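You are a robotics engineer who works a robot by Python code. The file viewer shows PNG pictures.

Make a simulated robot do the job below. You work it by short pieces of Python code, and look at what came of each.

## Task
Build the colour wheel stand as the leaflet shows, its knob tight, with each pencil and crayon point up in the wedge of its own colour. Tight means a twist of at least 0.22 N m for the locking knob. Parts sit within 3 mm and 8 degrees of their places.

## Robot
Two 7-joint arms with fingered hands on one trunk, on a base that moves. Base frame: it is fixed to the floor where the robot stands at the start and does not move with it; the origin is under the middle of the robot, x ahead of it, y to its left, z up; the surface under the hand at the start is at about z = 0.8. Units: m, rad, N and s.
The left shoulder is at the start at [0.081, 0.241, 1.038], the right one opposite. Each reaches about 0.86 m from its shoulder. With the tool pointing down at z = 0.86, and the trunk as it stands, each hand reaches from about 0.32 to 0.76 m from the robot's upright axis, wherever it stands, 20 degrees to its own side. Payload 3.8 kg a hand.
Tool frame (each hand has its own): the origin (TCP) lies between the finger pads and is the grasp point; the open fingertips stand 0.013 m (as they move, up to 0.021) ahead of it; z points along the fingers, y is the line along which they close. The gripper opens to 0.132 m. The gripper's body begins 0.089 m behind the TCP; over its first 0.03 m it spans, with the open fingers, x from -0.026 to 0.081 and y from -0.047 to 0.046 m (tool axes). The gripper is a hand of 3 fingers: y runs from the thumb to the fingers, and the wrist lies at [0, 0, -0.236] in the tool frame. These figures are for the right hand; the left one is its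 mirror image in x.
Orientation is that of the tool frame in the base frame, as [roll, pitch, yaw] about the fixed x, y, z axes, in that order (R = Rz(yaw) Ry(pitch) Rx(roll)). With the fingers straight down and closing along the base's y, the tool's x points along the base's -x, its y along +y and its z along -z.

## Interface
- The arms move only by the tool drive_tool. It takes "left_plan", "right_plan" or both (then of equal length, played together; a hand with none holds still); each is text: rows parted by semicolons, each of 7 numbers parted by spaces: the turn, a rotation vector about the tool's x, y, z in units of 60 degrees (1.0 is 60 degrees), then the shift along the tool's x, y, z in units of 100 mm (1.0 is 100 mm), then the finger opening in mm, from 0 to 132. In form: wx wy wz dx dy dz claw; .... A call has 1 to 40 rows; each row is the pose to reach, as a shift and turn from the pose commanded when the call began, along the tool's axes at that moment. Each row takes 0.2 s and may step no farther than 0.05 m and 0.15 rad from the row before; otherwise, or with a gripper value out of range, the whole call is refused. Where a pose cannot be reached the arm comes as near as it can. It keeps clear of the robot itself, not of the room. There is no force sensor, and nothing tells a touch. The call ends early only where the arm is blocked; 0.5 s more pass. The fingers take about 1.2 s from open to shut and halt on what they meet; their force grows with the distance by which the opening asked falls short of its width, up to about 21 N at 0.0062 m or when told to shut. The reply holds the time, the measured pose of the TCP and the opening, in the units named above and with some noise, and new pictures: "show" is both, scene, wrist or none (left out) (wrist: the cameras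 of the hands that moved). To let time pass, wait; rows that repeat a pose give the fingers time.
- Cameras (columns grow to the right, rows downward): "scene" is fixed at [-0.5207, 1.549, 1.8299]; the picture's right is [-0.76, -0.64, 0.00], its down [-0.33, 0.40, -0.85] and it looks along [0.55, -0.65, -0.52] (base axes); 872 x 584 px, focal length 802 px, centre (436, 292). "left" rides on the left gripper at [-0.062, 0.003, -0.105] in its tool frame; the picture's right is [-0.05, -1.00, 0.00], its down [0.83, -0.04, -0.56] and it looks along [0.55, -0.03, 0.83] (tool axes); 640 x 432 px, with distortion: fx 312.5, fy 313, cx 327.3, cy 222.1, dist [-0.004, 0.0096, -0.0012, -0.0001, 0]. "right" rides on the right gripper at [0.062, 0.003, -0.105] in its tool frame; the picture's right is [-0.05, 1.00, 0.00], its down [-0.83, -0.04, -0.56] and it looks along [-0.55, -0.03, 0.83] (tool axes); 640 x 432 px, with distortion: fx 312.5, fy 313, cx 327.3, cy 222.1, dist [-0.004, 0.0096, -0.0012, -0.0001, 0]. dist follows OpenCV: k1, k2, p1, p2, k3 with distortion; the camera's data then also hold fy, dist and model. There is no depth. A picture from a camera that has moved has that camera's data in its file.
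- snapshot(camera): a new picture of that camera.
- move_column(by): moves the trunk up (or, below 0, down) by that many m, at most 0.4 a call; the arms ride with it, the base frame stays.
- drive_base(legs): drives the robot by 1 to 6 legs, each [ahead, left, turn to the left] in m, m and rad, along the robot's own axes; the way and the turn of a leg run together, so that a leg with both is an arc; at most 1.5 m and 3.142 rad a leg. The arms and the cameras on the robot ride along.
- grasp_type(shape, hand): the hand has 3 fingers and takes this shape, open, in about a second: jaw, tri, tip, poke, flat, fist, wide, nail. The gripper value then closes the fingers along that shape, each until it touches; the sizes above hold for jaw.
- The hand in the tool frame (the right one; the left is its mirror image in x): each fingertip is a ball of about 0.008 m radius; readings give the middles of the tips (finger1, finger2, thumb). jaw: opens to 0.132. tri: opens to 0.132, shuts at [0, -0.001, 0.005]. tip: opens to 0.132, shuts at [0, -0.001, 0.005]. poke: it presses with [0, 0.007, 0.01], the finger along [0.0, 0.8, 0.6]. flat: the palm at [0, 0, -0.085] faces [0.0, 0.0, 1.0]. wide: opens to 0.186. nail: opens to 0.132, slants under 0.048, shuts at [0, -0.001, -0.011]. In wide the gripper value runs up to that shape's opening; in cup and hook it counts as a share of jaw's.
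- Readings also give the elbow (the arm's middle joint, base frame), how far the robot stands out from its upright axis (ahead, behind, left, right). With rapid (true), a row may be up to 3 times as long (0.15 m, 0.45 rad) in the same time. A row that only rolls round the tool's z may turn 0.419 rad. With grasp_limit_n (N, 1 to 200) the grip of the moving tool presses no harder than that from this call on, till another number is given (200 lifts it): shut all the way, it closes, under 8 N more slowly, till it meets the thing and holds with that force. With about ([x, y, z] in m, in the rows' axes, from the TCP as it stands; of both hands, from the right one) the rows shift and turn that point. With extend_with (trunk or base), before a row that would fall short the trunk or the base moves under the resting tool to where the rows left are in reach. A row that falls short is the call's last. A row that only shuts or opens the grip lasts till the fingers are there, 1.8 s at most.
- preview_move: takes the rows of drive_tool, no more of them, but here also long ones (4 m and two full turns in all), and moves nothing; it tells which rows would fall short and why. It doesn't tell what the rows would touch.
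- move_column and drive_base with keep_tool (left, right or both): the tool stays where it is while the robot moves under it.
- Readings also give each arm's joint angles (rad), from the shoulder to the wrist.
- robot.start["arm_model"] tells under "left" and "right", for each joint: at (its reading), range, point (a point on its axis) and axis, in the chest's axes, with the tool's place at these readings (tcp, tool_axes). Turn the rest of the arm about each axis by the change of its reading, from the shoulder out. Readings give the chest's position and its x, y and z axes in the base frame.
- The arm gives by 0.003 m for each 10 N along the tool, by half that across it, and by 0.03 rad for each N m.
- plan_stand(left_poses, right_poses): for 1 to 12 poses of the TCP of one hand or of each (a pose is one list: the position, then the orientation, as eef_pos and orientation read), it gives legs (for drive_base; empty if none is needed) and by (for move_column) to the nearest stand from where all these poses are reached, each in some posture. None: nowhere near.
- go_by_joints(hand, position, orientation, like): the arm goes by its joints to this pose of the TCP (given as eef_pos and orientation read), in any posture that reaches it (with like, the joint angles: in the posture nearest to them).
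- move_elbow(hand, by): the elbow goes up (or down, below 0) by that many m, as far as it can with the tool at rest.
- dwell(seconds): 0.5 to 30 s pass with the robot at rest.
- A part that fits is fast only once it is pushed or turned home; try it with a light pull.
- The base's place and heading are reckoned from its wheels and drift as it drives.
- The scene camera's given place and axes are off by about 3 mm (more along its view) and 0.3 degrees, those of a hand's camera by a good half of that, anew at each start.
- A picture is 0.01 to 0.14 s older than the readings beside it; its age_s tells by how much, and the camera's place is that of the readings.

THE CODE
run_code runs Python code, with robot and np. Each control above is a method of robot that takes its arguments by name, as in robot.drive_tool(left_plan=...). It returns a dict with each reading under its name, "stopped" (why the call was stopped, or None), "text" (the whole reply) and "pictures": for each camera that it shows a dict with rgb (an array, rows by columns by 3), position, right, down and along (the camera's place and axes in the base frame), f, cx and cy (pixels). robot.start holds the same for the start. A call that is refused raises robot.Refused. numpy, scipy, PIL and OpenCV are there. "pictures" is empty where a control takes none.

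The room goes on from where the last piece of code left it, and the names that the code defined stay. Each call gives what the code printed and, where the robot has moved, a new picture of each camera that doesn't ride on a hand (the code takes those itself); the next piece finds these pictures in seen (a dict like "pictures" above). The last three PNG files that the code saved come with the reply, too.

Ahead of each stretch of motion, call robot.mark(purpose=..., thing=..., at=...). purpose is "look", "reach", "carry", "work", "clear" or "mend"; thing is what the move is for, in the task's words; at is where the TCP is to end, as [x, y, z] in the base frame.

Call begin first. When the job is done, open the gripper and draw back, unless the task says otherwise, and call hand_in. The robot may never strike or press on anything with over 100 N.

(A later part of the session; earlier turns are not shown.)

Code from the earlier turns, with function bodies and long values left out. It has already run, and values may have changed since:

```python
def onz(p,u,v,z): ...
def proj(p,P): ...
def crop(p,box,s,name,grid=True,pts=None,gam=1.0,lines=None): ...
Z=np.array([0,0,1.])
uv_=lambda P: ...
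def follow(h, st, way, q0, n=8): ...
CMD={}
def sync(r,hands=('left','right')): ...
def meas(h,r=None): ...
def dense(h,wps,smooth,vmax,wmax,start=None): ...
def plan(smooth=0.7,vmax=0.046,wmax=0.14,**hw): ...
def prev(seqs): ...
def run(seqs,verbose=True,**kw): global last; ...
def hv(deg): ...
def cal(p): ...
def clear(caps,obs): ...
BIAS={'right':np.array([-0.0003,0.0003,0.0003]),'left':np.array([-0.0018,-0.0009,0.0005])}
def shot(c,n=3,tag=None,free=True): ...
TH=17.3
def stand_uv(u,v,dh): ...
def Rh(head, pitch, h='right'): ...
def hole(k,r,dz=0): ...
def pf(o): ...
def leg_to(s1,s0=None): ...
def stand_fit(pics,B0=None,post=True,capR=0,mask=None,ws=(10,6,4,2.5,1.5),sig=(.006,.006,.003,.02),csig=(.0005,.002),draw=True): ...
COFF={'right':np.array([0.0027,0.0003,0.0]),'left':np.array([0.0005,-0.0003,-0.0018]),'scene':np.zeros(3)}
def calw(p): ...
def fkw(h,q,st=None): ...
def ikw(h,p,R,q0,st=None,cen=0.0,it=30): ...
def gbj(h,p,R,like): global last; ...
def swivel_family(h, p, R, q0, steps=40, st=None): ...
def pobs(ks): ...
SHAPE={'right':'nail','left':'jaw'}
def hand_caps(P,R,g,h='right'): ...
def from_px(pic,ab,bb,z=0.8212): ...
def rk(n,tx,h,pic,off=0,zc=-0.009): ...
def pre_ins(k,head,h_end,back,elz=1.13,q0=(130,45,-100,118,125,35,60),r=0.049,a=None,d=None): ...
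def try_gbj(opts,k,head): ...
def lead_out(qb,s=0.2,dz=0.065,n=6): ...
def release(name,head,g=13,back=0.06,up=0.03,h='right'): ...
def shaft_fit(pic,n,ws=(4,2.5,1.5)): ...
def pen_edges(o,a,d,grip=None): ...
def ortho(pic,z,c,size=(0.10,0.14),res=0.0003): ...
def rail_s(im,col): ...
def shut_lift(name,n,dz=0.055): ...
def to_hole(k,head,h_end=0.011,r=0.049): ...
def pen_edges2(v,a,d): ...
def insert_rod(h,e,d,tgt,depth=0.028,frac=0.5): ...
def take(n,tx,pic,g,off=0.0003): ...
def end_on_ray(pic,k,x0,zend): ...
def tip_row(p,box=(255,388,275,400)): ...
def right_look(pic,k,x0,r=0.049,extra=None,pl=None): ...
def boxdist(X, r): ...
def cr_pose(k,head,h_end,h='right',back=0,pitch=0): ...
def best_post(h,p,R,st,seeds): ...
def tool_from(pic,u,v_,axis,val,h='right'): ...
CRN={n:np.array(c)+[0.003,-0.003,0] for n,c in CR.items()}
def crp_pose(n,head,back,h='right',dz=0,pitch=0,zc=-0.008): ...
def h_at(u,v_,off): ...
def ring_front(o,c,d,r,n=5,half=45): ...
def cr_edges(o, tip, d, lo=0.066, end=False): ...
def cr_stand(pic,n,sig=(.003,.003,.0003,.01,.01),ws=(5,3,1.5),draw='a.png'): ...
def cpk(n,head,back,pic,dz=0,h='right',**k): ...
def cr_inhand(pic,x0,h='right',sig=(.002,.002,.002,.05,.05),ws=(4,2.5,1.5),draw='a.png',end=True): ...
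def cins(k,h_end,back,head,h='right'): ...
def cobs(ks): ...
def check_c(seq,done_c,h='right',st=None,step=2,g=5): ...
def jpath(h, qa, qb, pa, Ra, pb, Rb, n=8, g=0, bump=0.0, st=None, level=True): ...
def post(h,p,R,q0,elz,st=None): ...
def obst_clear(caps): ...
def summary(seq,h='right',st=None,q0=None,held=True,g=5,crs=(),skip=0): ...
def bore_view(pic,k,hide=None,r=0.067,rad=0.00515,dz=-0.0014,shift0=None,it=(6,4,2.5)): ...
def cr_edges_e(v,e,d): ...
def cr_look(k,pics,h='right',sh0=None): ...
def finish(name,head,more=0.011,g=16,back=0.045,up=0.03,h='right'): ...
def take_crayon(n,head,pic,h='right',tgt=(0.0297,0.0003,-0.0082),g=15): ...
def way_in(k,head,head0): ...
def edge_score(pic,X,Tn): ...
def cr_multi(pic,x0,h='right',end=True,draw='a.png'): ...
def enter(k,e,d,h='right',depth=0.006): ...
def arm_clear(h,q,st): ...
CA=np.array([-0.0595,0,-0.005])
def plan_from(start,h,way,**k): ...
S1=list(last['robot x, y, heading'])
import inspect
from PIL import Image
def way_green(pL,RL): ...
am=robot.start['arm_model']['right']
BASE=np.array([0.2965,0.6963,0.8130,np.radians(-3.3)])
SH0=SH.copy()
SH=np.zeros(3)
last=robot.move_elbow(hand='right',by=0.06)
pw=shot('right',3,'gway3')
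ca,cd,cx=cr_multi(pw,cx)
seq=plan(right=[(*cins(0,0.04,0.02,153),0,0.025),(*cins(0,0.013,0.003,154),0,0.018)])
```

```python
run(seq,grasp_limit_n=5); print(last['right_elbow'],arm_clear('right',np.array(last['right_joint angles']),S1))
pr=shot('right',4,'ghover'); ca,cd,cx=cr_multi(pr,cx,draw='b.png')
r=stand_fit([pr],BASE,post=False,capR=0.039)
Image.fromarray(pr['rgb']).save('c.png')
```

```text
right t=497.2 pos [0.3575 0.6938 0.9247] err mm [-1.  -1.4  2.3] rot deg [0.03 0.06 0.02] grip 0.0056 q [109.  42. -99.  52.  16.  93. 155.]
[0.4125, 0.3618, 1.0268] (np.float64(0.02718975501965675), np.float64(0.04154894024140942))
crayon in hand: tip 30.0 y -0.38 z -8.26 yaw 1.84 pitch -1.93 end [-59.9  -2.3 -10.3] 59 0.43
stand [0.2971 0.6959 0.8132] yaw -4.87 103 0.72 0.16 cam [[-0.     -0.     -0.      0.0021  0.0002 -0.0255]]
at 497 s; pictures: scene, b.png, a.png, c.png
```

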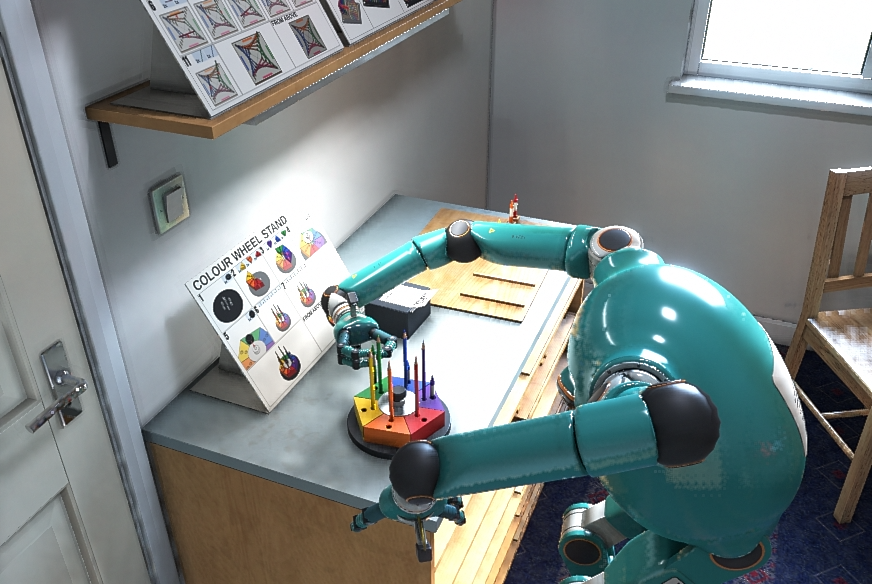

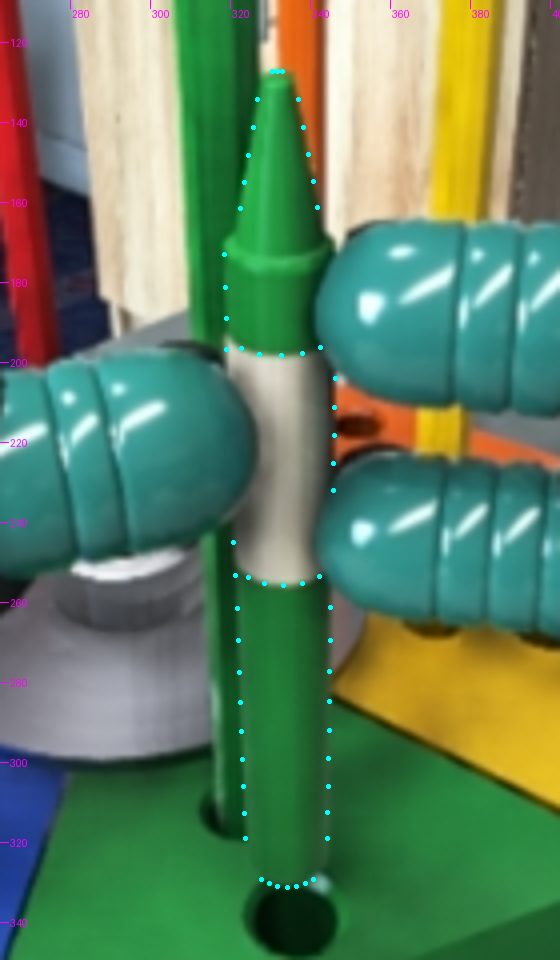

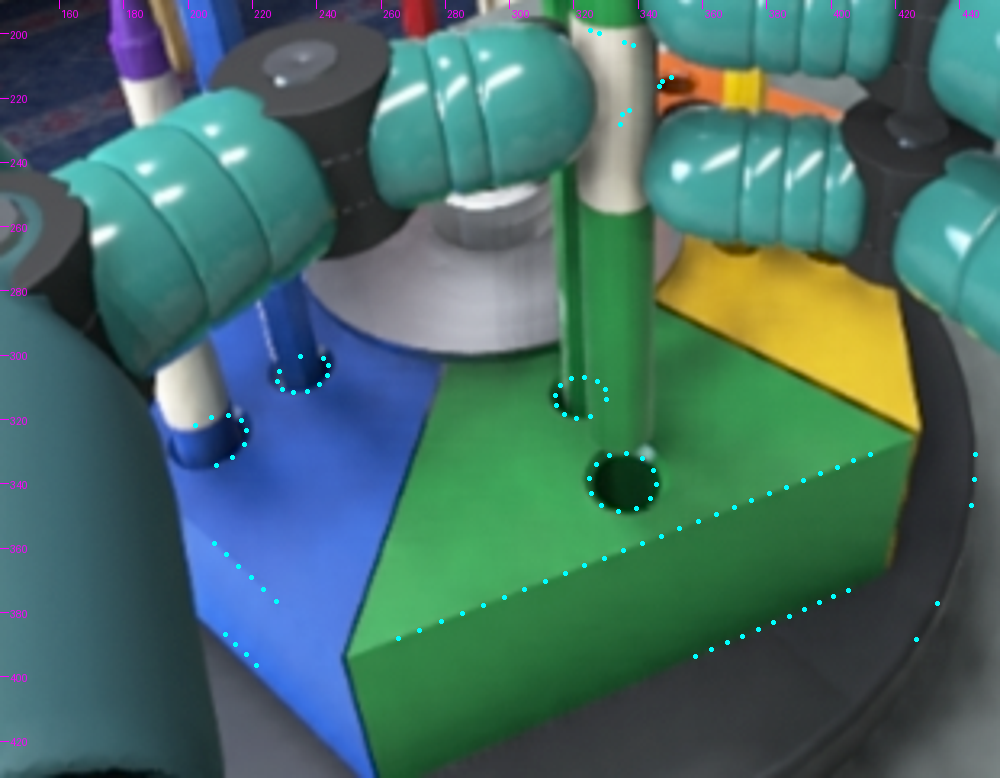

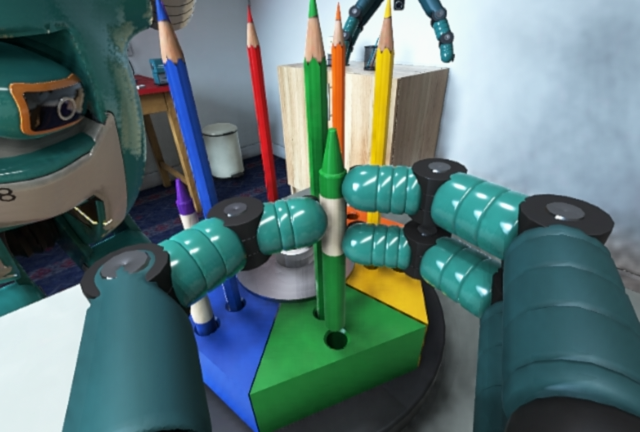

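```python
print(COFF)
r=stand_fit([pr],BASE,post=False,capR=0.039,sig=(.006,.006,.003,.003),ws=(6,4,2.5,1.5))
P,R=meas('right',pr['st']); v=cal(pr)
for zt in (0.8120,0.8132,0.8145):
    hz=zt+(hole(0,0.067)[2]-BASE[2])
    c=onz(v,335.3,339.3,hz-0.0014); print(zt,'end-hole',((P+R@ca-c-Z*0.0014)*1e3).round(2))
e,d=cr_look(0,[pr],'right',sh0=[np.zeros(3)])[:2]
```

```text
{'right': array([0., 0., 0.]), 'left': array([-0.0006, -0.0002, -0.0025]), 'scene': array([0., 0., 0.])}
stand [0.2958 0.692  0.8133] yaw -3.31 104 0.72 0.17 cam [[-0.     -0.     -0.      0.0017  0.0219 -0.0106]]
0.812 end-hole [ 2.86 -1.95 14.77]
0.8132 end-hole [ 2.04 -1.54 13.57]
0.8145 end-hole [ 1.16 -1.1  12.27]
predicted [ 1.67 -1.92 13.83] [-0.39  0.08] cam height [0.9806]
end-hole mm [ 1.65 -1.92 13.8 ] lean deg [-0.42  0.11] 71 0.6 | shifts [array([ 0.2,  0.2, -0.1])] [(36, 0.19, 0.08)]
at 497 s; pictures: t.png, a.png
```

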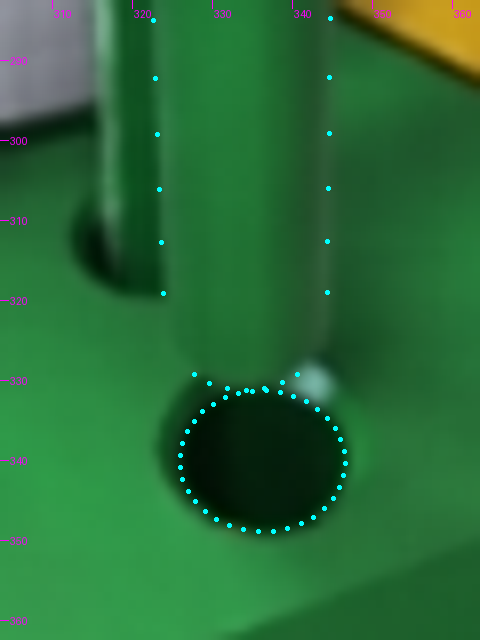

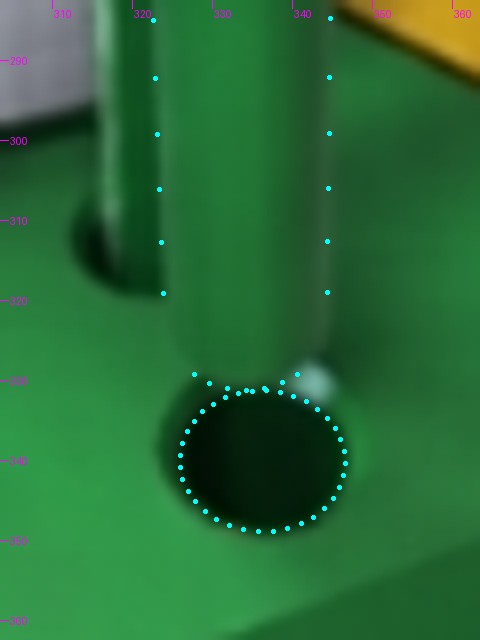

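```python
pl=shot('left',4,'ghover'); vl=calw(pl); c=proj(vl,hole(0,0.067))[0].round().astype(int); print(c)
crop(pl,(c[0]-70,c[1]-70,c[0]+70,c[1]+60),7,'a.png')
ps=shot('scene',4,'ghover'); vs=cal(ps); c=proj(vs,hole(0,0.067))[0].round().astype(int); print(c)
crop(ps,(c[0]-40,c[1]-60,c[0]+50,c[1]+30),9,'b.png')
```

```text
[323 276]
[373 390]
at 497 s; pictures: a.png, b.png
```

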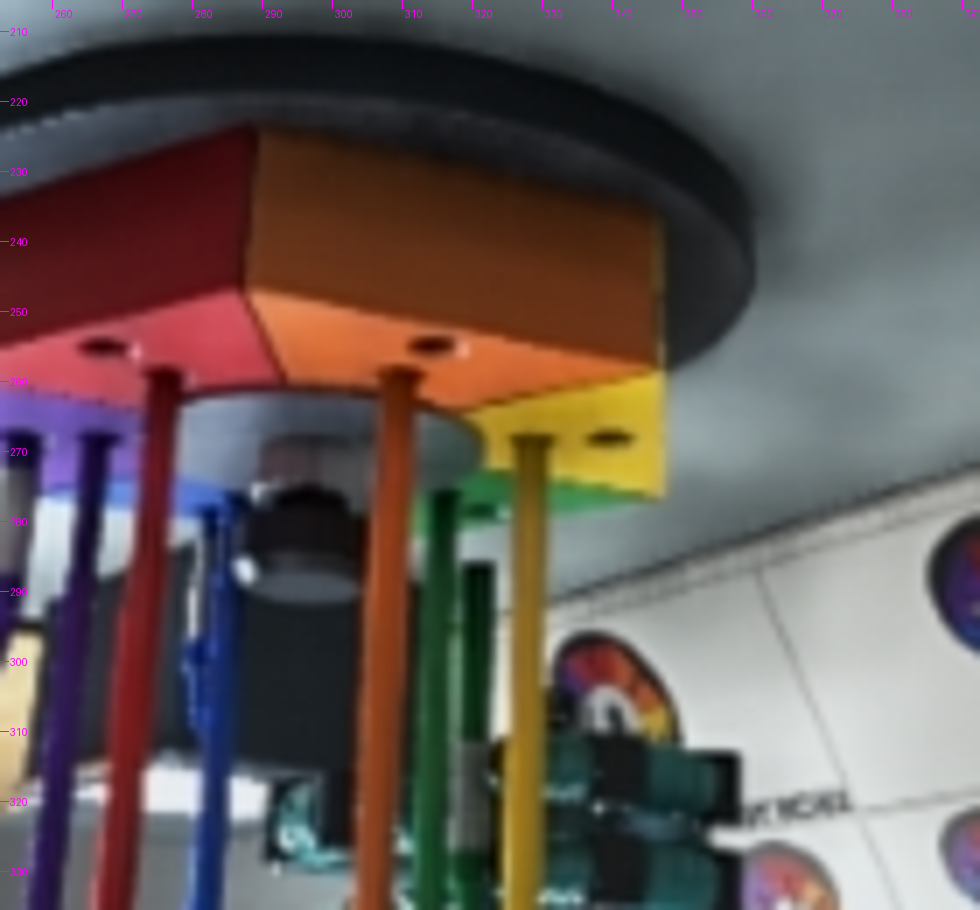

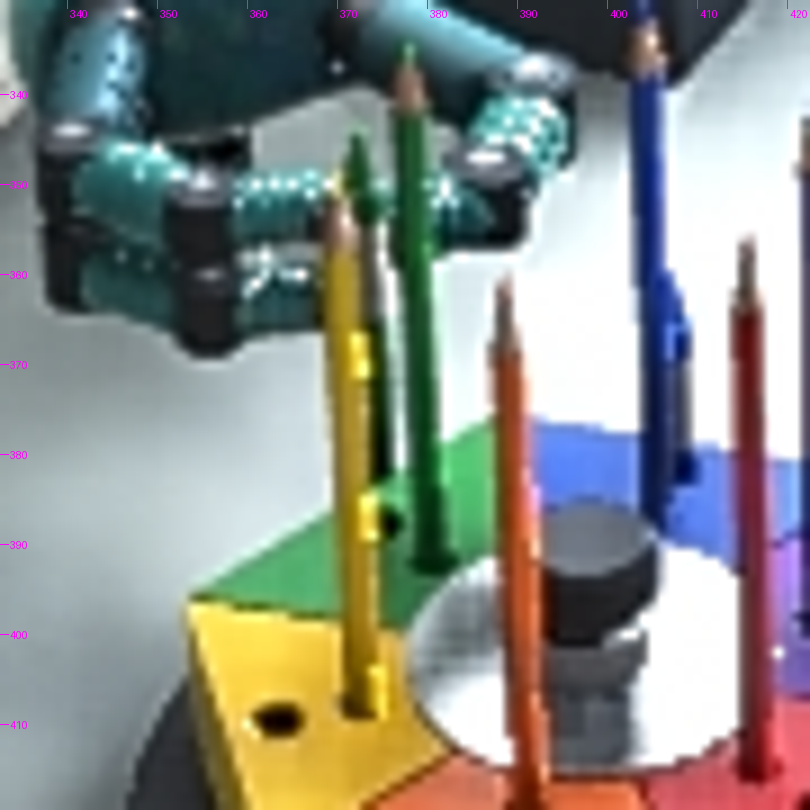

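```python
H=hole(0,0.067); o=vl['position']; dirv=(o-H)*[1,1,0]; dirv/=np.linalg.norm(dirv); print(np.linalg.norm(o-H),dirv)
for off in ([2.86,-1.95,14.77],[1.65,-1.92,13.8],[1.16,-1.1,12.27],[-0.9,-0.1,9.3]):
    E=H+np.array(off)*1e-3; print(off,(proj(vl,E+dirv*0.0044)[0]-proj(vl,H-Z*0.0007)[0]).round(2))
g=pl['rgb'].astype(float)[...,1]
print(g[274:292,318:325].round(0))
```

```text
0.5533458220634785 [-0.7875  0.6163  0.    ]
[2.86, -1.95, 14.77] [-0.15  8.58]
[1.65, -1.92, 13.8] [-0.54  7.87]
[1.16, -1.1, 12.27] [-0.31  6.86]
[-0.9, -0.1, 9.3] [-0.52  4.8 ]
[[ 82.  92. 101. 106. 105. 102.  97.]
 [ 88. 104. 110. 113. 111. 109. 105.]
 [ 56.  95. 108. 113. 110. 108. 106.]
 [ 62.  95. 100. 100.  99. 100. 107.]
 [ 64.  77.  68.  59.  62.  82. 127.]
 [ 68.  76.  68.  63.  67.  86. 148.]
 [ 84. 111. 115. 111. 112. 112. 125.]
 [ 94. 140. 152. 150. 156. 157. 154.]
 [126. 177. 180. 172. 168. 162. 158.]
 [131. 180. 178. 173. 168. 163. 159.]
 [133. 181. 178. 174. 170. 166. 161.]
 [134. 174. 164. 158. 156. 162. 167.]
 [108.  86.  66.  63.  65. 100. 164.]
 [ 90.  47.  13.  17.  18.  72. 167.]
 [ 78.  44.  18.  26.  24.  77. 177.]
 [ 77.  44.  21.  28.  26.  81. 184.]
 [ 76.  46.  23.  31.  29.  82. 182.]
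 [ 82.  47.  24.  32.  31.  83. 181.]]
at 497 s; pictures: none, as the robot has not moved
```

```python
e=H+np.array([1.45,-1.8,13.4])*1e-3
res=enter(0,e,d,'right'); print(last['right_elbow'],arm_clear('right',np.array(last['right_joint angles']),S1))
pl=shot('left',4,'gin'); crop(pl,(253,206,393,336),7,'b.png')
```

```text
right t=498.7 pos [0.3568 0.6955 0.9043] err mm [-0.6 -1.4  1.2] rot deg [-0.04 -0.38  0.02] grip 0.0032 q [107.  40. -99.  49.  15.  94. 154.]
before: tip 30.0
crayon in hand: tip 31.4 y -0.97 z -8.84 yaw 3.58 pitch -0.82 end [-58.5  -4.6  -9.7] 38 0.92
[0.409, 0.3702, 1.0119] (np.float64(0.014914629863819355), np.float64(0.03211653496690919))
at 499 s; pictures: scene, a.png, b.png
```

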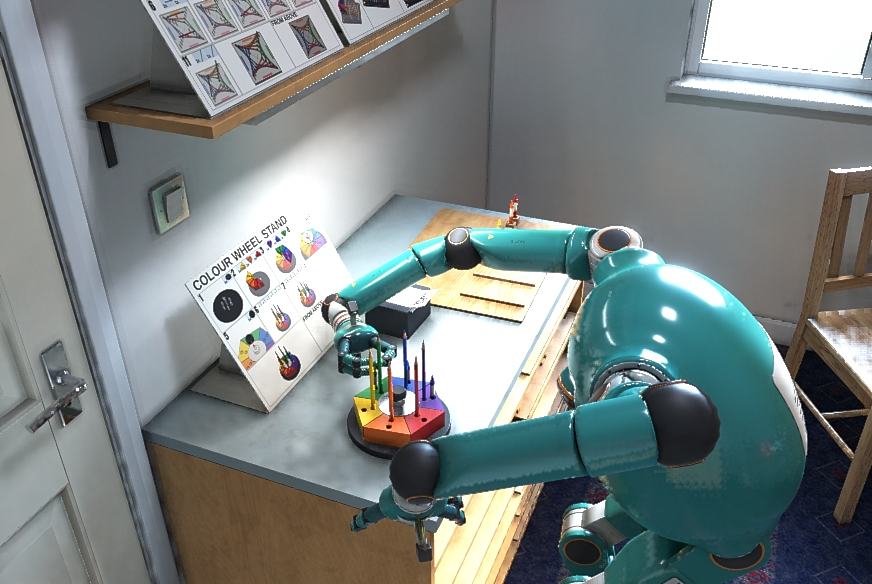

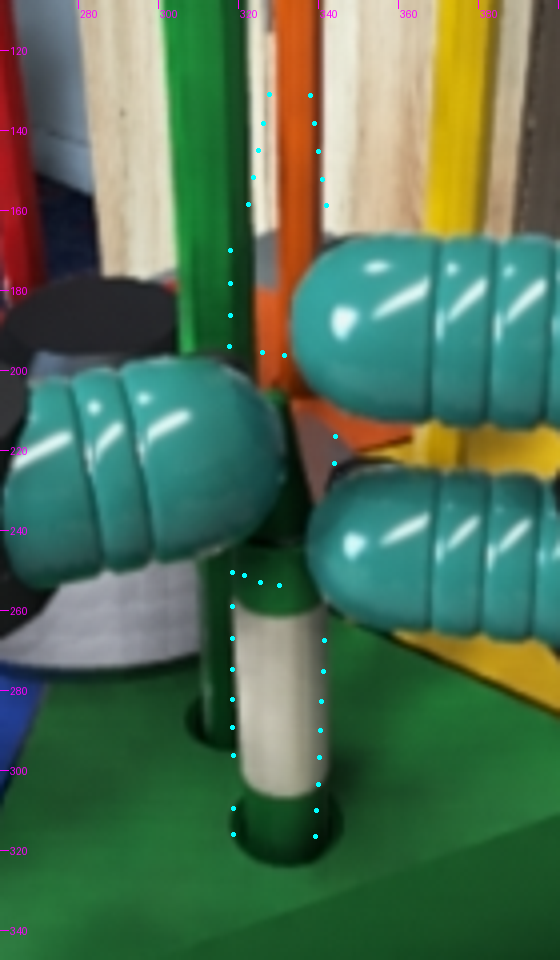

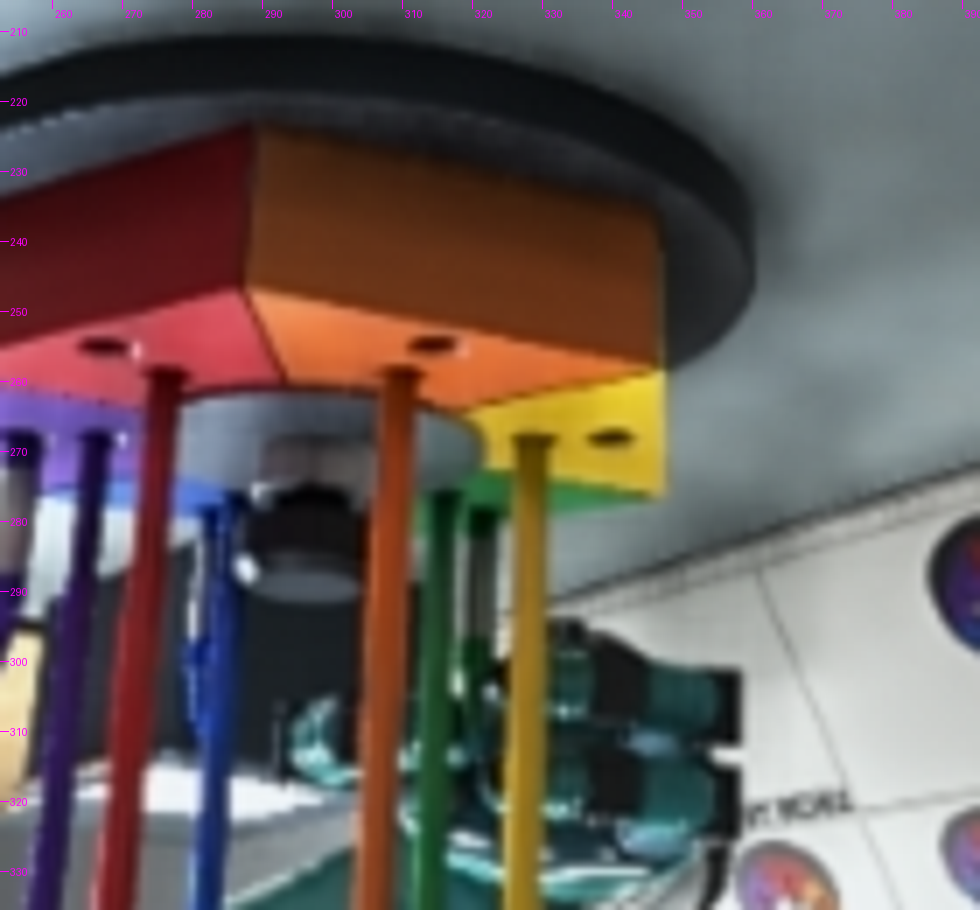

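```python
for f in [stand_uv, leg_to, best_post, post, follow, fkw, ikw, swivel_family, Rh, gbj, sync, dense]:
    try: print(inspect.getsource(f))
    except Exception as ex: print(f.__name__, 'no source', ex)
print(uv_(np.array(S1[:2])) if True else '', SHAPE, BIAS)
```

```text
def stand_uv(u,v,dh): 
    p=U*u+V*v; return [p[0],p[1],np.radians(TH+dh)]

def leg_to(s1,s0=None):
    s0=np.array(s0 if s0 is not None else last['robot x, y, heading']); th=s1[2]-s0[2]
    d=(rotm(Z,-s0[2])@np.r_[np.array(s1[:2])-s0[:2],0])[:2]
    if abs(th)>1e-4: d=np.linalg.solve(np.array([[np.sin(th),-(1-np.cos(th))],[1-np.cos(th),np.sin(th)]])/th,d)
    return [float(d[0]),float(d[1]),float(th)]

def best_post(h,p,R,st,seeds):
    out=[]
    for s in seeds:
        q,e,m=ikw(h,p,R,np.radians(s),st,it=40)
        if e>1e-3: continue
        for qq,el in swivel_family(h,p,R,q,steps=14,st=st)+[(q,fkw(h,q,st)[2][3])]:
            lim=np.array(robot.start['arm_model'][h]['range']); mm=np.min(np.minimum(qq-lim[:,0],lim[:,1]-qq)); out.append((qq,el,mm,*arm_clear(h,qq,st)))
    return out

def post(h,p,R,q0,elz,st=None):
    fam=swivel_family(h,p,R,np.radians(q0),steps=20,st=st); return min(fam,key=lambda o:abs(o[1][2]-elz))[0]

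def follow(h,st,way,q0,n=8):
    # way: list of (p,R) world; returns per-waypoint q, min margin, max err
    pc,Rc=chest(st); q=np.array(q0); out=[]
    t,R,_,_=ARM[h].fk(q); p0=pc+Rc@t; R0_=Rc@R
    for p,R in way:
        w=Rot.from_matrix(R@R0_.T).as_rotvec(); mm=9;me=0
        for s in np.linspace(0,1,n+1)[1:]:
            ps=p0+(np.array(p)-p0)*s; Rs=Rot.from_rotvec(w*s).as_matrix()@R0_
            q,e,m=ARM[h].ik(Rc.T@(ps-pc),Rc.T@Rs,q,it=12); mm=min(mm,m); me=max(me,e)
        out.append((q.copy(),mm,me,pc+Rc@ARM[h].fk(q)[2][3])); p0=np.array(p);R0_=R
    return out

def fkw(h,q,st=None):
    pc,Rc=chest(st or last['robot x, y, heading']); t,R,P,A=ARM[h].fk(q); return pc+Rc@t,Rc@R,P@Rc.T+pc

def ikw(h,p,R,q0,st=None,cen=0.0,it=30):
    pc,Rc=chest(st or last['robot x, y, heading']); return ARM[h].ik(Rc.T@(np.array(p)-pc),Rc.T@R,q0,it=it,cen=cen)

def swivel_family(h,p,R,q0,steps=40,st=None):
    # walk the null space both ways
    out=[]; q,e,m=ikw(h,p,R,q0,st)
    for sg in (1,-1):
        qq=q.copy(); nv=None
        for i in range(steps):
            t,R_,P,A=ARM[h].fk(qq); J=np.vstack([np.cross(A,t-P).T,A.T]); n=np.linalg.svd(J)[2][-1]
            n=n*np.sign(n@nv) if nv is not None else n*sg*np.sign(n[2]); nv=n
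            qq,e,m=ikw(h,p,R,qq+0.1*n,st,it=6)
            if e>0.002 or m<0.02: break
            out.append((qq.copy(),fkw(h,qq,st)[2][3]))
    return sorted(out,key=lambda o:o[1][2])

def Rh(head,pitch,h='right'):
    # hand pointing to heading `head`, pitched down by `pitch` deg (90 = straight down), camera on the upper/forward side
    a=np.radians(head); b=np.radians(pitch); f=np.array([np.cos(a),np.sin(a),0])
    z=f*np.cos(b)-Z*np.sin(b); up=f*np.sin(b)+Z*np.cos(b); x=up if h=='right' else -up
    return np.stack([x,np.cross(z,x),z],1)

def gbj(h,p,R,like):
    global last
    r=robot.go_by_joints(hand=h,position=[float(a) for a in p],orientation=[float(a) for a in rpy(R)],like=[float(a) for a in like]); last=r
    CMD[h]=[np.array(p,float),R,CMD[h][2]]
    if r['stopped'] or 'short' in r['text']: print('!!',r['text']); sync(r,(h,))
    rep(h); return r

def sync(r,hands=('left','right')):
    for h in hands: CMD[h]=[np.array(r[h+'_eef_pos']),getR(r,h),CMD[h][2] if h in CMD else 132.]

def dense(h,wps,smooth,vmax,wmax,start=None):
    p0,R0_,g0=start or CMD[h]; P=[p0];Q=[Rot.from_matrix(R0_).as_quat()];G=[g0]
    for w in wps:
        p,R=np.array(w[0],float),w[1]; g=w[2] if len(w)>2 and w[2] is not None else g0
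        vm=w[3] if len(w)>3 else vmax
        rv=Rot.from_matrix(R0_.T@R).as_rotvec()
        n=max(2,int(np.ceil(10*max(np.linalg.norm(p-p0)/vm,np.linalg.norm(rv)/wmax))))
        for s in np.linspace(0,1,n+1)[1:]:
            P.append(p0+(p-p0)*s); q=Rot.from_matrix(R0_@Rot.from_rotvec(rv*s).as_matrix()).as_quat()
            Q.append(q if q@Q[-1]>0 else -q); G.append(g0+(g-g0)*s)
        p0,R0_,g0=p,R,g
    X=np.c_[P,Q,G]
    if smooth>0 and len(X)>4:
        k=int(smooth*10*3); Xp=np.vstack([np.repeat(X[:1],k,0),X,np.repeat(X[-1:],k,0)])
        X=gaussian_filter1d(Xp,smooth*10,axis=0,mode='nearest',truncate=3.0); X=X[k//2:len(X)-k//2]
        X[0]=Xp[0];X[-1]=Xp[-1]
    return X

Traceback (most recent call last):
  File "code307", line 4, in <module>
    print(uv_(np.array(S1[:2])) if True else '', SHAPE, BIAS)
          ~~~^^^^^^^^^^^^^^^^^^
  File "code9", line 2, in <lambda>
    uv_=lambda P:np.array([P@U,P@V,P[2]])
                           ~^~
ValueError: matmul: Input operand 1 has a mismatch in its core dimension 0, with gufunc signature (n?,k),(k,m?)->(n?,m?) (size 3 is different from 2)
at 499 s; pictures: none, as the robot has not moved
```

```python
p0,R0_,_=CMD['right']; print(p0)
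rows=[(p0,R0_,15)]
CMDs=CMD['right']
sq=plan_from((p0,R0_,15),'right',[(p0+Z*0.02-hv(154)*0.006,R0_,15,0.012),(p0+Z*0.05-hv(154)*0.022,Rh(152,0),15,0.02),(np.array([0.405,0.648,0.985]),Rh(145,0),15,0.03)])
seq={'right':rows+sq['right']}
ca_s=ca.copy(); check_c(seq,[4,5],st=S1,step=1,g=15); prev(seq)
```

```text
[0.3574 0.6969 0.9031]
[0.357 0.697 0.903] end [0.365 0.693 0.843] [ 108.   39. -101.   46.   17.   96.  154.] el [0.4  0.37 1.01] m 0.32 hand 9 box 0.019 leaf 0.029
[0.358 0.697 0.906] end [0.365 0.693 0.845] [ 109.   39. -101.   46.   18.   96.  154.] el [0.4  0.37 1.01] m 0.32 hand 9 box 0.021 leaf 0.030
[0.36  0.696 0.913] end [0.368 0.692 0.853] [ 110.   40. -102.   47.   18.   96.  154.] el [0.4  0.37 1.02] m 0.31 hand 12 box 0.025 leaf 0.032
[0.364 0.694 0.925] end [0.372 0.689 0.865] [ 112.   41. -104.   48.   20.   96.  155.] el [0.41 0.37 1.03] m 0.30 hand 16 box 0.033 leaf 0.036
[0.371 0.69  0.94 ] end [0.379 0.684 0.88 ] [ 114.   43. -106.   50.   21.   95.  156.] el [0.41 0.36 1.04] m 0.28 hand 23 box 0.043 leaf 0.043
[0.381 0.681 0.956] end [0.389 0.674 0.896] [ 116.   46. -107.   54.   22.   93.  157.] el [0.41 0.35 1.06] m 0.26 hand 36 box 0.049 leaf 0.051
[0.393 0.665 0.971] end [0.4   0.658 0.911] [ 117.   51. -107.   58.   23.   91.  157.] el [0.42 0.32 1.07] m 0.25 hand 55 box 0.054 leaf 0.061
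[0.402 0.652 0.981] end [0.409 0.645 0.922] [ 118.   55. -107.   62.   23.   89.  158.] el [0.42 0.3  1.08] m 0.25 hand 69 box 0.060 leaf 0.068
[0.405 0.648 0.985] end [0.412 0.64  0.925] [ 118.   57. -107.   63.   23.   88.  158.] el [0.42 0.29 1.09] m 0.24 hand 74 box 0.063 leaf 0.070
rows 9 | every row is in reach
right fingertips at the last pose, as now bent (base frame): [[0.419, 0.647, 0.998], [0.419, 0.647, 0.974], [0.41, 0.631, 0.986]]
at 499 s; pictures: scene
```

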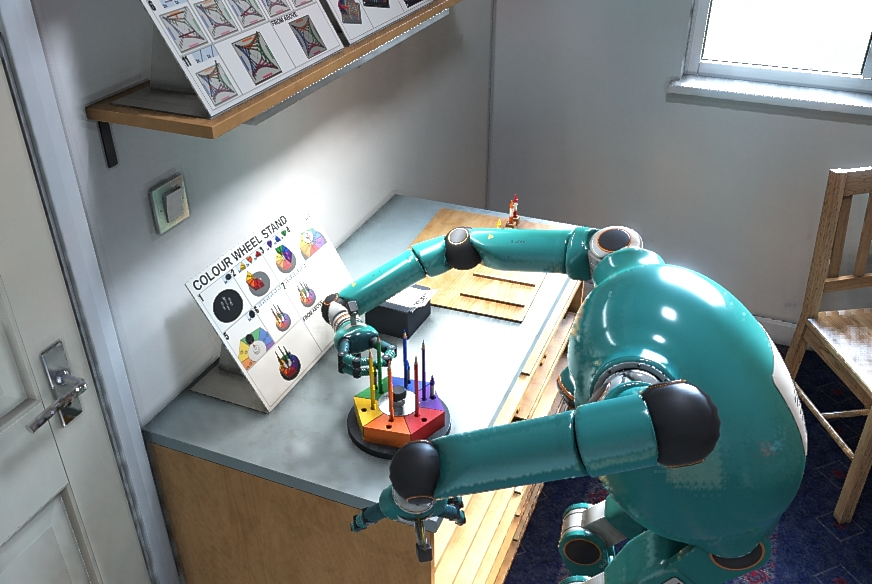

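```python
robot.mark(purpose='clear',thing='green crayon',at=[0.405,0.648,0.985])
run(seq); print(last['right_elbow'])
pr=shot('right',4,'gout'); Image.fromarray(pr['rgb']).save('a.png')
v=cal(pr); c=proj(v,hole(0,0.067,0.03))[0].round().astype(int)
crop(pr,(c[0]-130,c[1]-100,c[0]+90,c[1]+90),5,'b.png',pts=proj(v,np.array([hole(k,0.067,z) for k in (0,5,4) for z in (0,0.054)])))
```

```text
right t=501.8 pos [0.4043 0.6466 0.986 ] err mm [-0.7 -1.4  1. ] rot deg [ 0.16 -0.03  0.11] grip 0.0141 q [ 117.   58. -102.   65.   19.   87.  160.]
[0.4258, 0.2814, 1.0774]
at 502 s; pictures: scene, a.png, b.png
```

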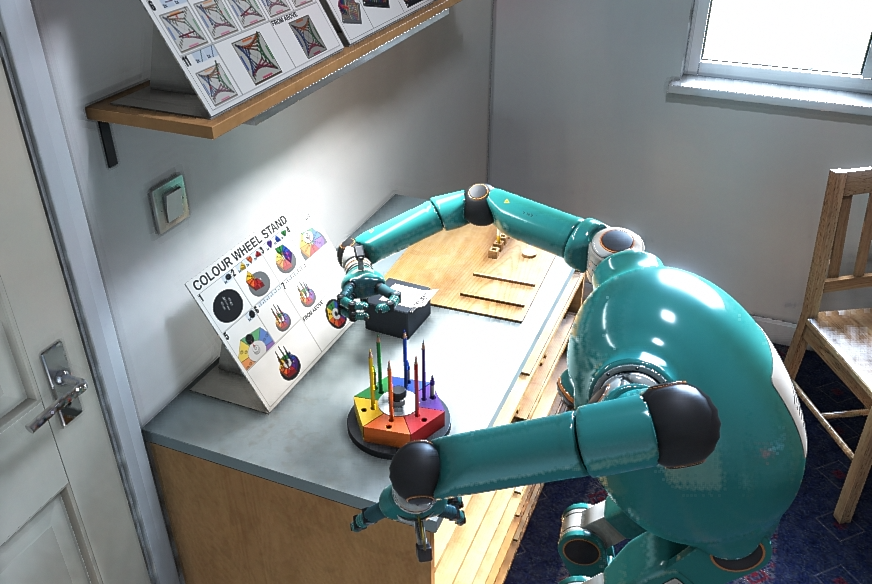

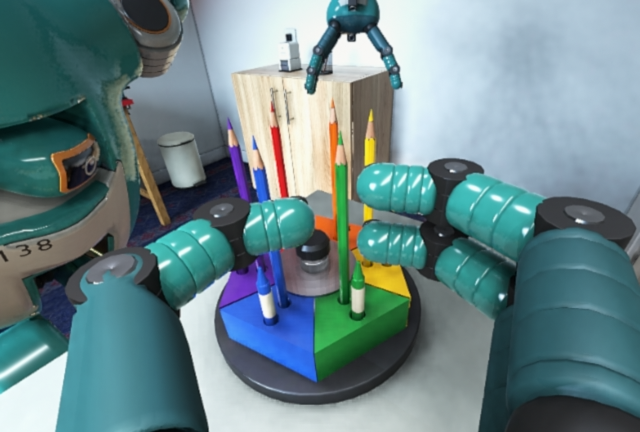

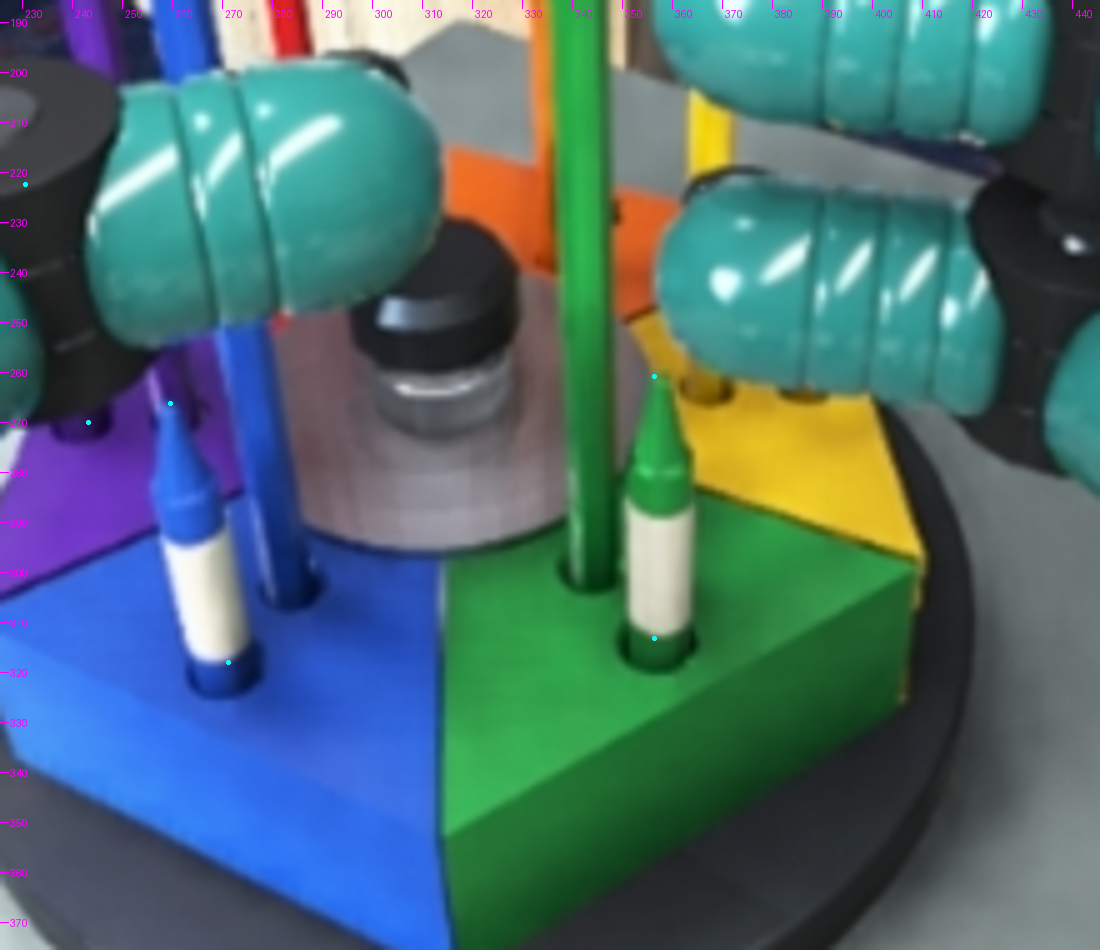

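```python
BASE=np.array([0.2950,0.6965,0.8175,np.radians(-3.1)]); SH=SH0.copy()
print(uv_(np.r_[S1[:2],0]),np.degrees(S1[2])-TH, CA)
qr=np.radians([53,121,-109,116,111,84,90]); st0=[0,0,0]
print(fkw('right',qr,st0)[0],fkw('left',qr,st0)[0]); print(fkw('right',qr,st0)[1],fkw('left',qr,st0)[1])
print(fkw('left',qr,st0)[2].round(3))
print(np.degrees(robot.start['arm_model']['left']['range']).round(0))
SHAPE['left']='nail'
# hand clearance at the holes against heading
for k,done in ((2,[0,4,5]),(3,[0,4,5,2]),(1,[0,2,3,4,5])):
    print(k,[(hd,round(clear(hand_caps(*cr_pose(k,hd,-0.012,'left'),16,'left'),pobs(range(6))+cobs(done))[0]*1e3,1)) for hd in range({2:-60,3:-30,1:-120}[k],{2:6,3:66,1:-54}[k],6)])
for n,o in (('orange','red'),('red','orange')):
    print(n,[(hd,round(clear(hand_caps(*crp_pose(n,hd,0,'left',zc=-0.007),15,'left'),[(CRN[o]-Z*0.09,CRN[o],0.005)])[0]*1e3,1)) for hd in range(-30,50,10)])
```

```text
[0.033  0.4313 0.    ] 13.181354700959798 [-0.0595  0.     -0.005 ]
[ 0.3543 -0.6393  0.8649] [0.3543 0.6395 0.8649]
[[ 0.0057 -0.271   0.9626]
 [-0.007  -0.9626 -0.271 ]
 [ 1.     -0.0052 -0.0074]] [[-0.0059 -0.2711  0.9625]
 [-0.0068  0.9626  0.271 ]
 [-0.9999 -0.0049 -0.0075]]
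[[0.061 0.174 1.04 ]
 [0.079 0.241 1.039]
 [0.083 0.326 1.083]
 [0.096 0.539 1.162]
 [0.108 0.571 1.068]
 [0.127 0.575 0.867]
 [0.18  0.59  0.866]]
[[ -66.  170.]
 [ -23.  147.]
 [-147.  147.]
 [   2.  144.]
 [-164.  164.]
 [-115.  115.]
 [-172.  172.]]
2 [(-60, np.float64(15.7)), (-54, np.float64(14.5)), (-48, np.float64(13.3)), (-42, np.float64(12.0)), (-36, np.float64(10.6)), (-30, np.float64(9.2)), (-24, np.float64(7.7)), (-18, np.float64(6.2)), (-12, np.float64(4.5)), (-6, np.float64(2.5)), (0, np.float64(-1.8))]
3 [(-30, np.float64(10.2)), (-24, np.float64(11.5)), (-18, np.float64(12.7)), (-12, np.float64(13.9)), (-6, np.float64(14.9)), (0, np.float64(15.7)), (6, np.float64(14.5)), (12, np.float64(13.3)), (18, np.float64(12.0)), (24, np.float64(10.6)), (30, np.float64(9.2)), (36, np.float64(7.7)), (42, np.float64(6.0)), (48, np.float64(0.9)), (54, np.float64(-4.6)), (60, np.float64(-10.6))]
1 [(-120, np.float64(15.7)), (-114, np.float64(14.5)), (-108, np.float64(13.3)), (-102, np.float64(12.0)), (-96, np.float64(10.6)), (-90, np.float64(9.2)), (-84, np.float64(7.7)), (-78, np.float64(6.0)), (-72, np.float64(0.9)), (-66, np.float64(-4.6)), (-60, np.float64(-10.6))]
orange [(-30, np.float64(23.8)), (-20, np.float64(20.6)), (-10, np.float64(16.6)), (0, np.float64(10.9)), (10, np.float64(4.2)), (20, np.float64(-2.7)), (30, np.float64(-9.7)), (40, np.float64(-14.2))]
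red [(-30, np.float64(0.4)), (-20, np.float64(-6.3)), (-10, np.float64(-12.5)), (0, np.float64(-12.8)), (10, np.float64(-7.4)), (20, np.float64(-1.0)), (30, np.float64(5.4)), (40, np.float64(11.8))]
at 502 s; pictures: none, as the robot has not moved
```

```python
import time
LIM=np.array(robot.start['arm_model']['left']['range'])
def good(p,R,st,seed,h='left'):
    q,e,m=ikw(h,p,R,np.radians(seed),st,it=40)
    if e>1e-3: return None
    fam=swivel_family(h,p,R,q,steps=12,st=st)+[(q,fkw(h,q,st)[2][3])]
    c=[(min(np.min(np.minimum(qq-LIM[:,0],LIM[:,1]-qq)),abs(qq[5])-0.2,(el[2]-0.93)*4),qq,el) for qq,el in fam]
    return max(c,key=lambda x:x[0])
t0=time.time(); res=[]
poses={'oP':(crp_pose('orange',-10,0,'left'),[90,70,-100,80,40,40,140]),'rP':(crp_pose('red',-10,0,'left'),[90,70,-100,80,40,40,140]),
       'oH':(cr_pose(2,-18,-0.012,'left'),[40,100,-120,70,110,100,70]),'rH':(cr_pose(3,12,-0.012,'left'),[40,100,-120,70,110,100,70])}
for u in (0.0,0.04):
  for v_ in (0.0,0.04,0.08,0.12):
    for dh in (-15,0,15):
        st=stand_uv(u,v_,dh); row={}
        for k,((p,R),seed) in poses.items():
            g=good(p,R,st,seed); row[k]=g
        res.append(((u,v_,dh),row)); print((u,v_,dh),{k:(None if g is None else round(float(g[0]),2)) for k,g in row.items()})
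print(time.time()-t0)
```

```text
(0.0, 0.0, -15) {'oP': -0.39, 'rP': -0.35, 'oH': 0.22, 'rH': 0.32}
(0.0, 0.0, 0) {'oP': -0.36, 'rP': -0.32, 'oH': 0.45, 'rH': 0.43}
(0.0, 0.0, 15) {'oP': -0.3, 'rP': None, 'oH': 0.4, 'rH': 0.65}
(0.0, 0.04, -15) {'oP': -0.36, 'rP': -0.34, 'oH': 0.13, 'rH': 0.35}
(0.0, 0.04, 0) {'oP': -0.32, 'rP': -0.3, 'oH': 0.55, 'rH': 0.4}
(0.0, 0.04, 15) {'oP': None, 'rP': None, 'oH': 0.52, 'rH': 0.57}
(0.0, 0.08, -15) {'oP': -0.34, 'rP': -0.33, 'oH': 0.21, 'rH': 0.34}
(0.0, 0.08, 0) {'oP': -0.3, 'rP': None, 'oH': 0.63, 'rH': 0.38}
(0.0, 0.08, 15) {'oP': None, 'rP': None, 'oH': 0.59, 'rH': 0.44}
(0.0, 0.12, -15) {'oP': -0.33, 'rP': None, 'oH': 0.35, 'rH': 0.28}
(0.0, 0.12, 0) {'oP': None, 'rP': None, 'oH': 0.59, 'rH': 0.27}
(0.0, 0.12, 15) {'oP': None, 'rP': None, 'oH': 0.63, 'rH': 0.33}
(0.04, 0.0, -15) {'oP': -0.42, 'rP': -0.38, 'oH': 0.24, 'rH': 0.18}
(0.04, 0.0, 0) {'oP': -0.36, 'rP': -0.36, 'oH': 0.39, 'rH': 0.4}
(0.04, 0.0, 15) {'oP': -0.34, 'rP': None, 'oH': 0.47, 'rH': 0.57}
(0.04, 0.04, -15) {'oP': -0.38, 'rP': -0.36, 'oH': 0.0, 'rH': 0.22}
(0.04, 0.04, 0) {'oP': -0.37, 'rP': -0.32, 'oH': 0.45, 'rH': 0.37}
(0.04, 0.04, 15) {'oP': None, 'rP': None, 'oH': 0.56, 'rH': 0.51}
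(0.04, 0.08, -15) {'oP': -0.36, 'rP': -0.35, 'oH': 0.12, 'rH': 0.27}
(0.04, 0.08, 0) {'oP': -0.33, 'rP': None, 'oH': 0.56, 'rH': 0.33}
(0.04, 0.08, 15) {'oP': None, 'rP': None, 'oH': 0.64, 'rH': 0.38}
(0.04, 0.12, -15) {'oP': -0.35, 'rP': -0.3, 'oH': 0.25, 'rH': 0.27}
(0.04, 0.12, 0) {'oP': None, 'rP': None, 'oH': 0.53, 'rH': 0.22}
(0.04, 0.12, 15) {'oP': None, 'rP': None, 'oH': 0.67, 'rH': 0.26}
20.722921133041382
at 502 s; pictures: none, as the robot has not moved
```

```python
st=stand_uv(0.03,0.02,0); print(st, fkw('left',qr,st)[2][1])
for hd in (-30,-10,10):
    p,R=crp_pose('orange',hd,0,'left')
    for seed in ([130,60,-140,60,110,40,60],[100,40,-100,60,110,30,70]):
        q,e,m=ikw('left',p,R,np.radians(seed),st,it=60); print('head',hd,'seed',seed,np.degrees(q).round(0),round(e,4))
        if e<1e-3:
            fam=swivel_family('left',p,R,q,steps=30,st=st)
            for qq,el in fam[::max(1,len(fam)//5)]+fam[-1:]: print('    ',np.degrees(qq).round(0),el.round(3),'m %.2f'%np.min(np.minimum(qq-LIM[:,0],LIM[:,1]-qq)))
```

```text
[np.float64(0.0226953265035282), np.float64(0.02801646221238953), np.float64(0.30194196059501904)] [0.0271 0.2813 1.0385]
head -30 seed [130, 60, -140, 60, 110, 40, 60] [ 129.    6. -119.   86.  164.   64.   52.] 0.0
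     [ 62.  -8. -40.  85. 161.  27. -59.] [0.209 0.218 0.778] m 0.05
     [ 69.  -0. -49.  85. 153.  31. -38.] [0.242 0.255 0.796] m 0.19
     [ 78.   6. -61.  86. 149.  37. -18.] [0.279 0.286 0.831] m 0.26
     [ 90.  12. -74.  86. 149.  45.   1.] [0.316 0.304 0.884] m 0.26
     [104.  14. -91.  86. 152.  53.  20.] [0.347 0.301 0.954] m 0.21
     [ 119.   11. -107.   86.  158.   60.   38.] [0.362 0.272 1.024] m 0.11
     [ 127.    8. -116.   86.  162.   63.   48.] [0.362 0.244 1.061] m 0.03
head -30 seed [100, 40, -100, 60, 110, 30, 70] [110.  13. -97.  86. 154.  56.  27.] 0.0
     [ 62.  -8. -40.  85. 161.  27. -59.] [0.209 0.218 0.778] m 0.05
     [ 69.  -0. -49.  85. 153.  31. -38.] [0.242 0.255 0.796] m 0.19
     [ 78.   6. -61.  86. 149.  37. -18.] [0.279 0.286 0.831] m 0.26
     [ 90.  12. -74.  86. 149.  45.   1.] [0.316 0.305 0.885] m 0.26
     [104.  14. -91.  86. 152.  53.  20.] [0.347 0.301 0.954] m 0.21
     [ 121.   10. -109.   86.  159.   61.   40.] [0.363 0.265 1.034] m 0.09
     [ 126.    8. -115.   86.  162.   63.   47.] [0.362 0.247 1.057] m 0.04
head -10 seed [130, 60, -140, 60, 110, 40, 60] [109.   1. -94.  79. 164.  78.  18.] 0.0
     [ 57. -22. -39.  77. 120.  38. -35.] [0.18  0.145 0.787] m 0.02
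     [ 66. -13. -49.  78. 127.  49. -26.] [0.22  0.184 0.796] m 0.17
     [ 76.  -7. -60.  78. 135.  58. -16.] [0.261 0.215 0.822] m 0.28
     [ 87.  -2. -71.  79. 144.  67.  -5.] [0.298 0.234 0.862] m 0.35
     [ 98.   1. -82.  79. 154.  73.   6.] [0.328 0.238 0.911] m 0.18
     [106.   1. -91.  79. 161.  77.  15.] [0.343 0.232 0.951] m 0.05
head -10 seed [100, 40, -100, 60, 110, 30, 70] [ 99.   1. -84.  79. 155.  74.   8.] 0.0
     [ 58. -21. -40.  77. 120.  40. -34.] [0.184 0.15  0.787] m 0.04
     [ 65. -14. -48.  78. 126.  47. -27.] [0.214 0.18  0.794] m 0.15
     [ 72.  -9. -55.  78. 132.  55. -19.] [0.245 0.204 0.81 ] m 0.24
     [ 80.  -5. -64.  78. 138.  61. -12.] [0.275 0.223 0.835] m 0.32
     [ 88.  -1. -72.  79. 145.  67.  -4.] [0.302 0.235 0.867] m 0.33
     [ 96.   1. -81.  79. 152.  72.   5.] [0.325 0.239 0.904] m 0.21
     [107.   1. -92.  79. 162.  77.  17.] [0.345 0.231 0.956] m 0.03
     [107.   1. -92.  79. 162.  77.  17.] [0.345 0.231 0.956] m 0.03
head 10 seed [130, 60, -140, 60, 110, 40, 60] [105. -14. -87.  58. 164.  90.  13.] 0.0
     [ 81. -22. -57.  58. 124.  75.  -8.] [0.252 0.134 0.854] m 0.02
     [ 85. -19. -62.  58. 131.  79.  -5.] [0.266 0.142 0.865] m 0.06
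     [ 89. -18. -68.  58. 138.  82.  -2.] [0.279 0.147 0.879] m 0.09
     [ 94. -16. -73.  58. 145.  85.   2.] [0.291 0.151 0.894] m 0.12
     [ 98. -15. -79.  58. 153.  88.   6.] [0.302 0.152 0.912] m 0.14
     [103. -14. -84.  58. 160.  89.  10.] [0.31  0.151 0.93 ] m 0.07
     [103. -14. -84.  58. 160.  89.  10.] [0.31  0.151 0.93 ] m 0.07
head 10 seed [100, 40, -100, 60, 110, 30, 70] [ 99. -15. -79.  58. 153.  88.   6.] 0.0
     [ 81. -21. -57.  58. 124.  76.  -7.] [0.253 0.135 0.854] m 0.03
     [ 85. -19. -63.  58. 131.  79.  -4.] [0.267 0.142 0.866] m 0.07
     [ 90. -17. -68.  58. 138.  82.  -1.] [0.28  0.148 0.88 ] m 0.10
     [ 94. -16. -74.  58. 146.  85.   2.] [0.292 0.151 0.896] m 0.12
     [101. -15. -82.  58. 157.  89.   9.] [0.307 0.152 0.922] m 0.12
     [103. -14. -85.  58. 161.  90.  11.] [0.311 0.151 0.932] m 0.06
at 502 s; pictures: none, as the robot has not moved
```

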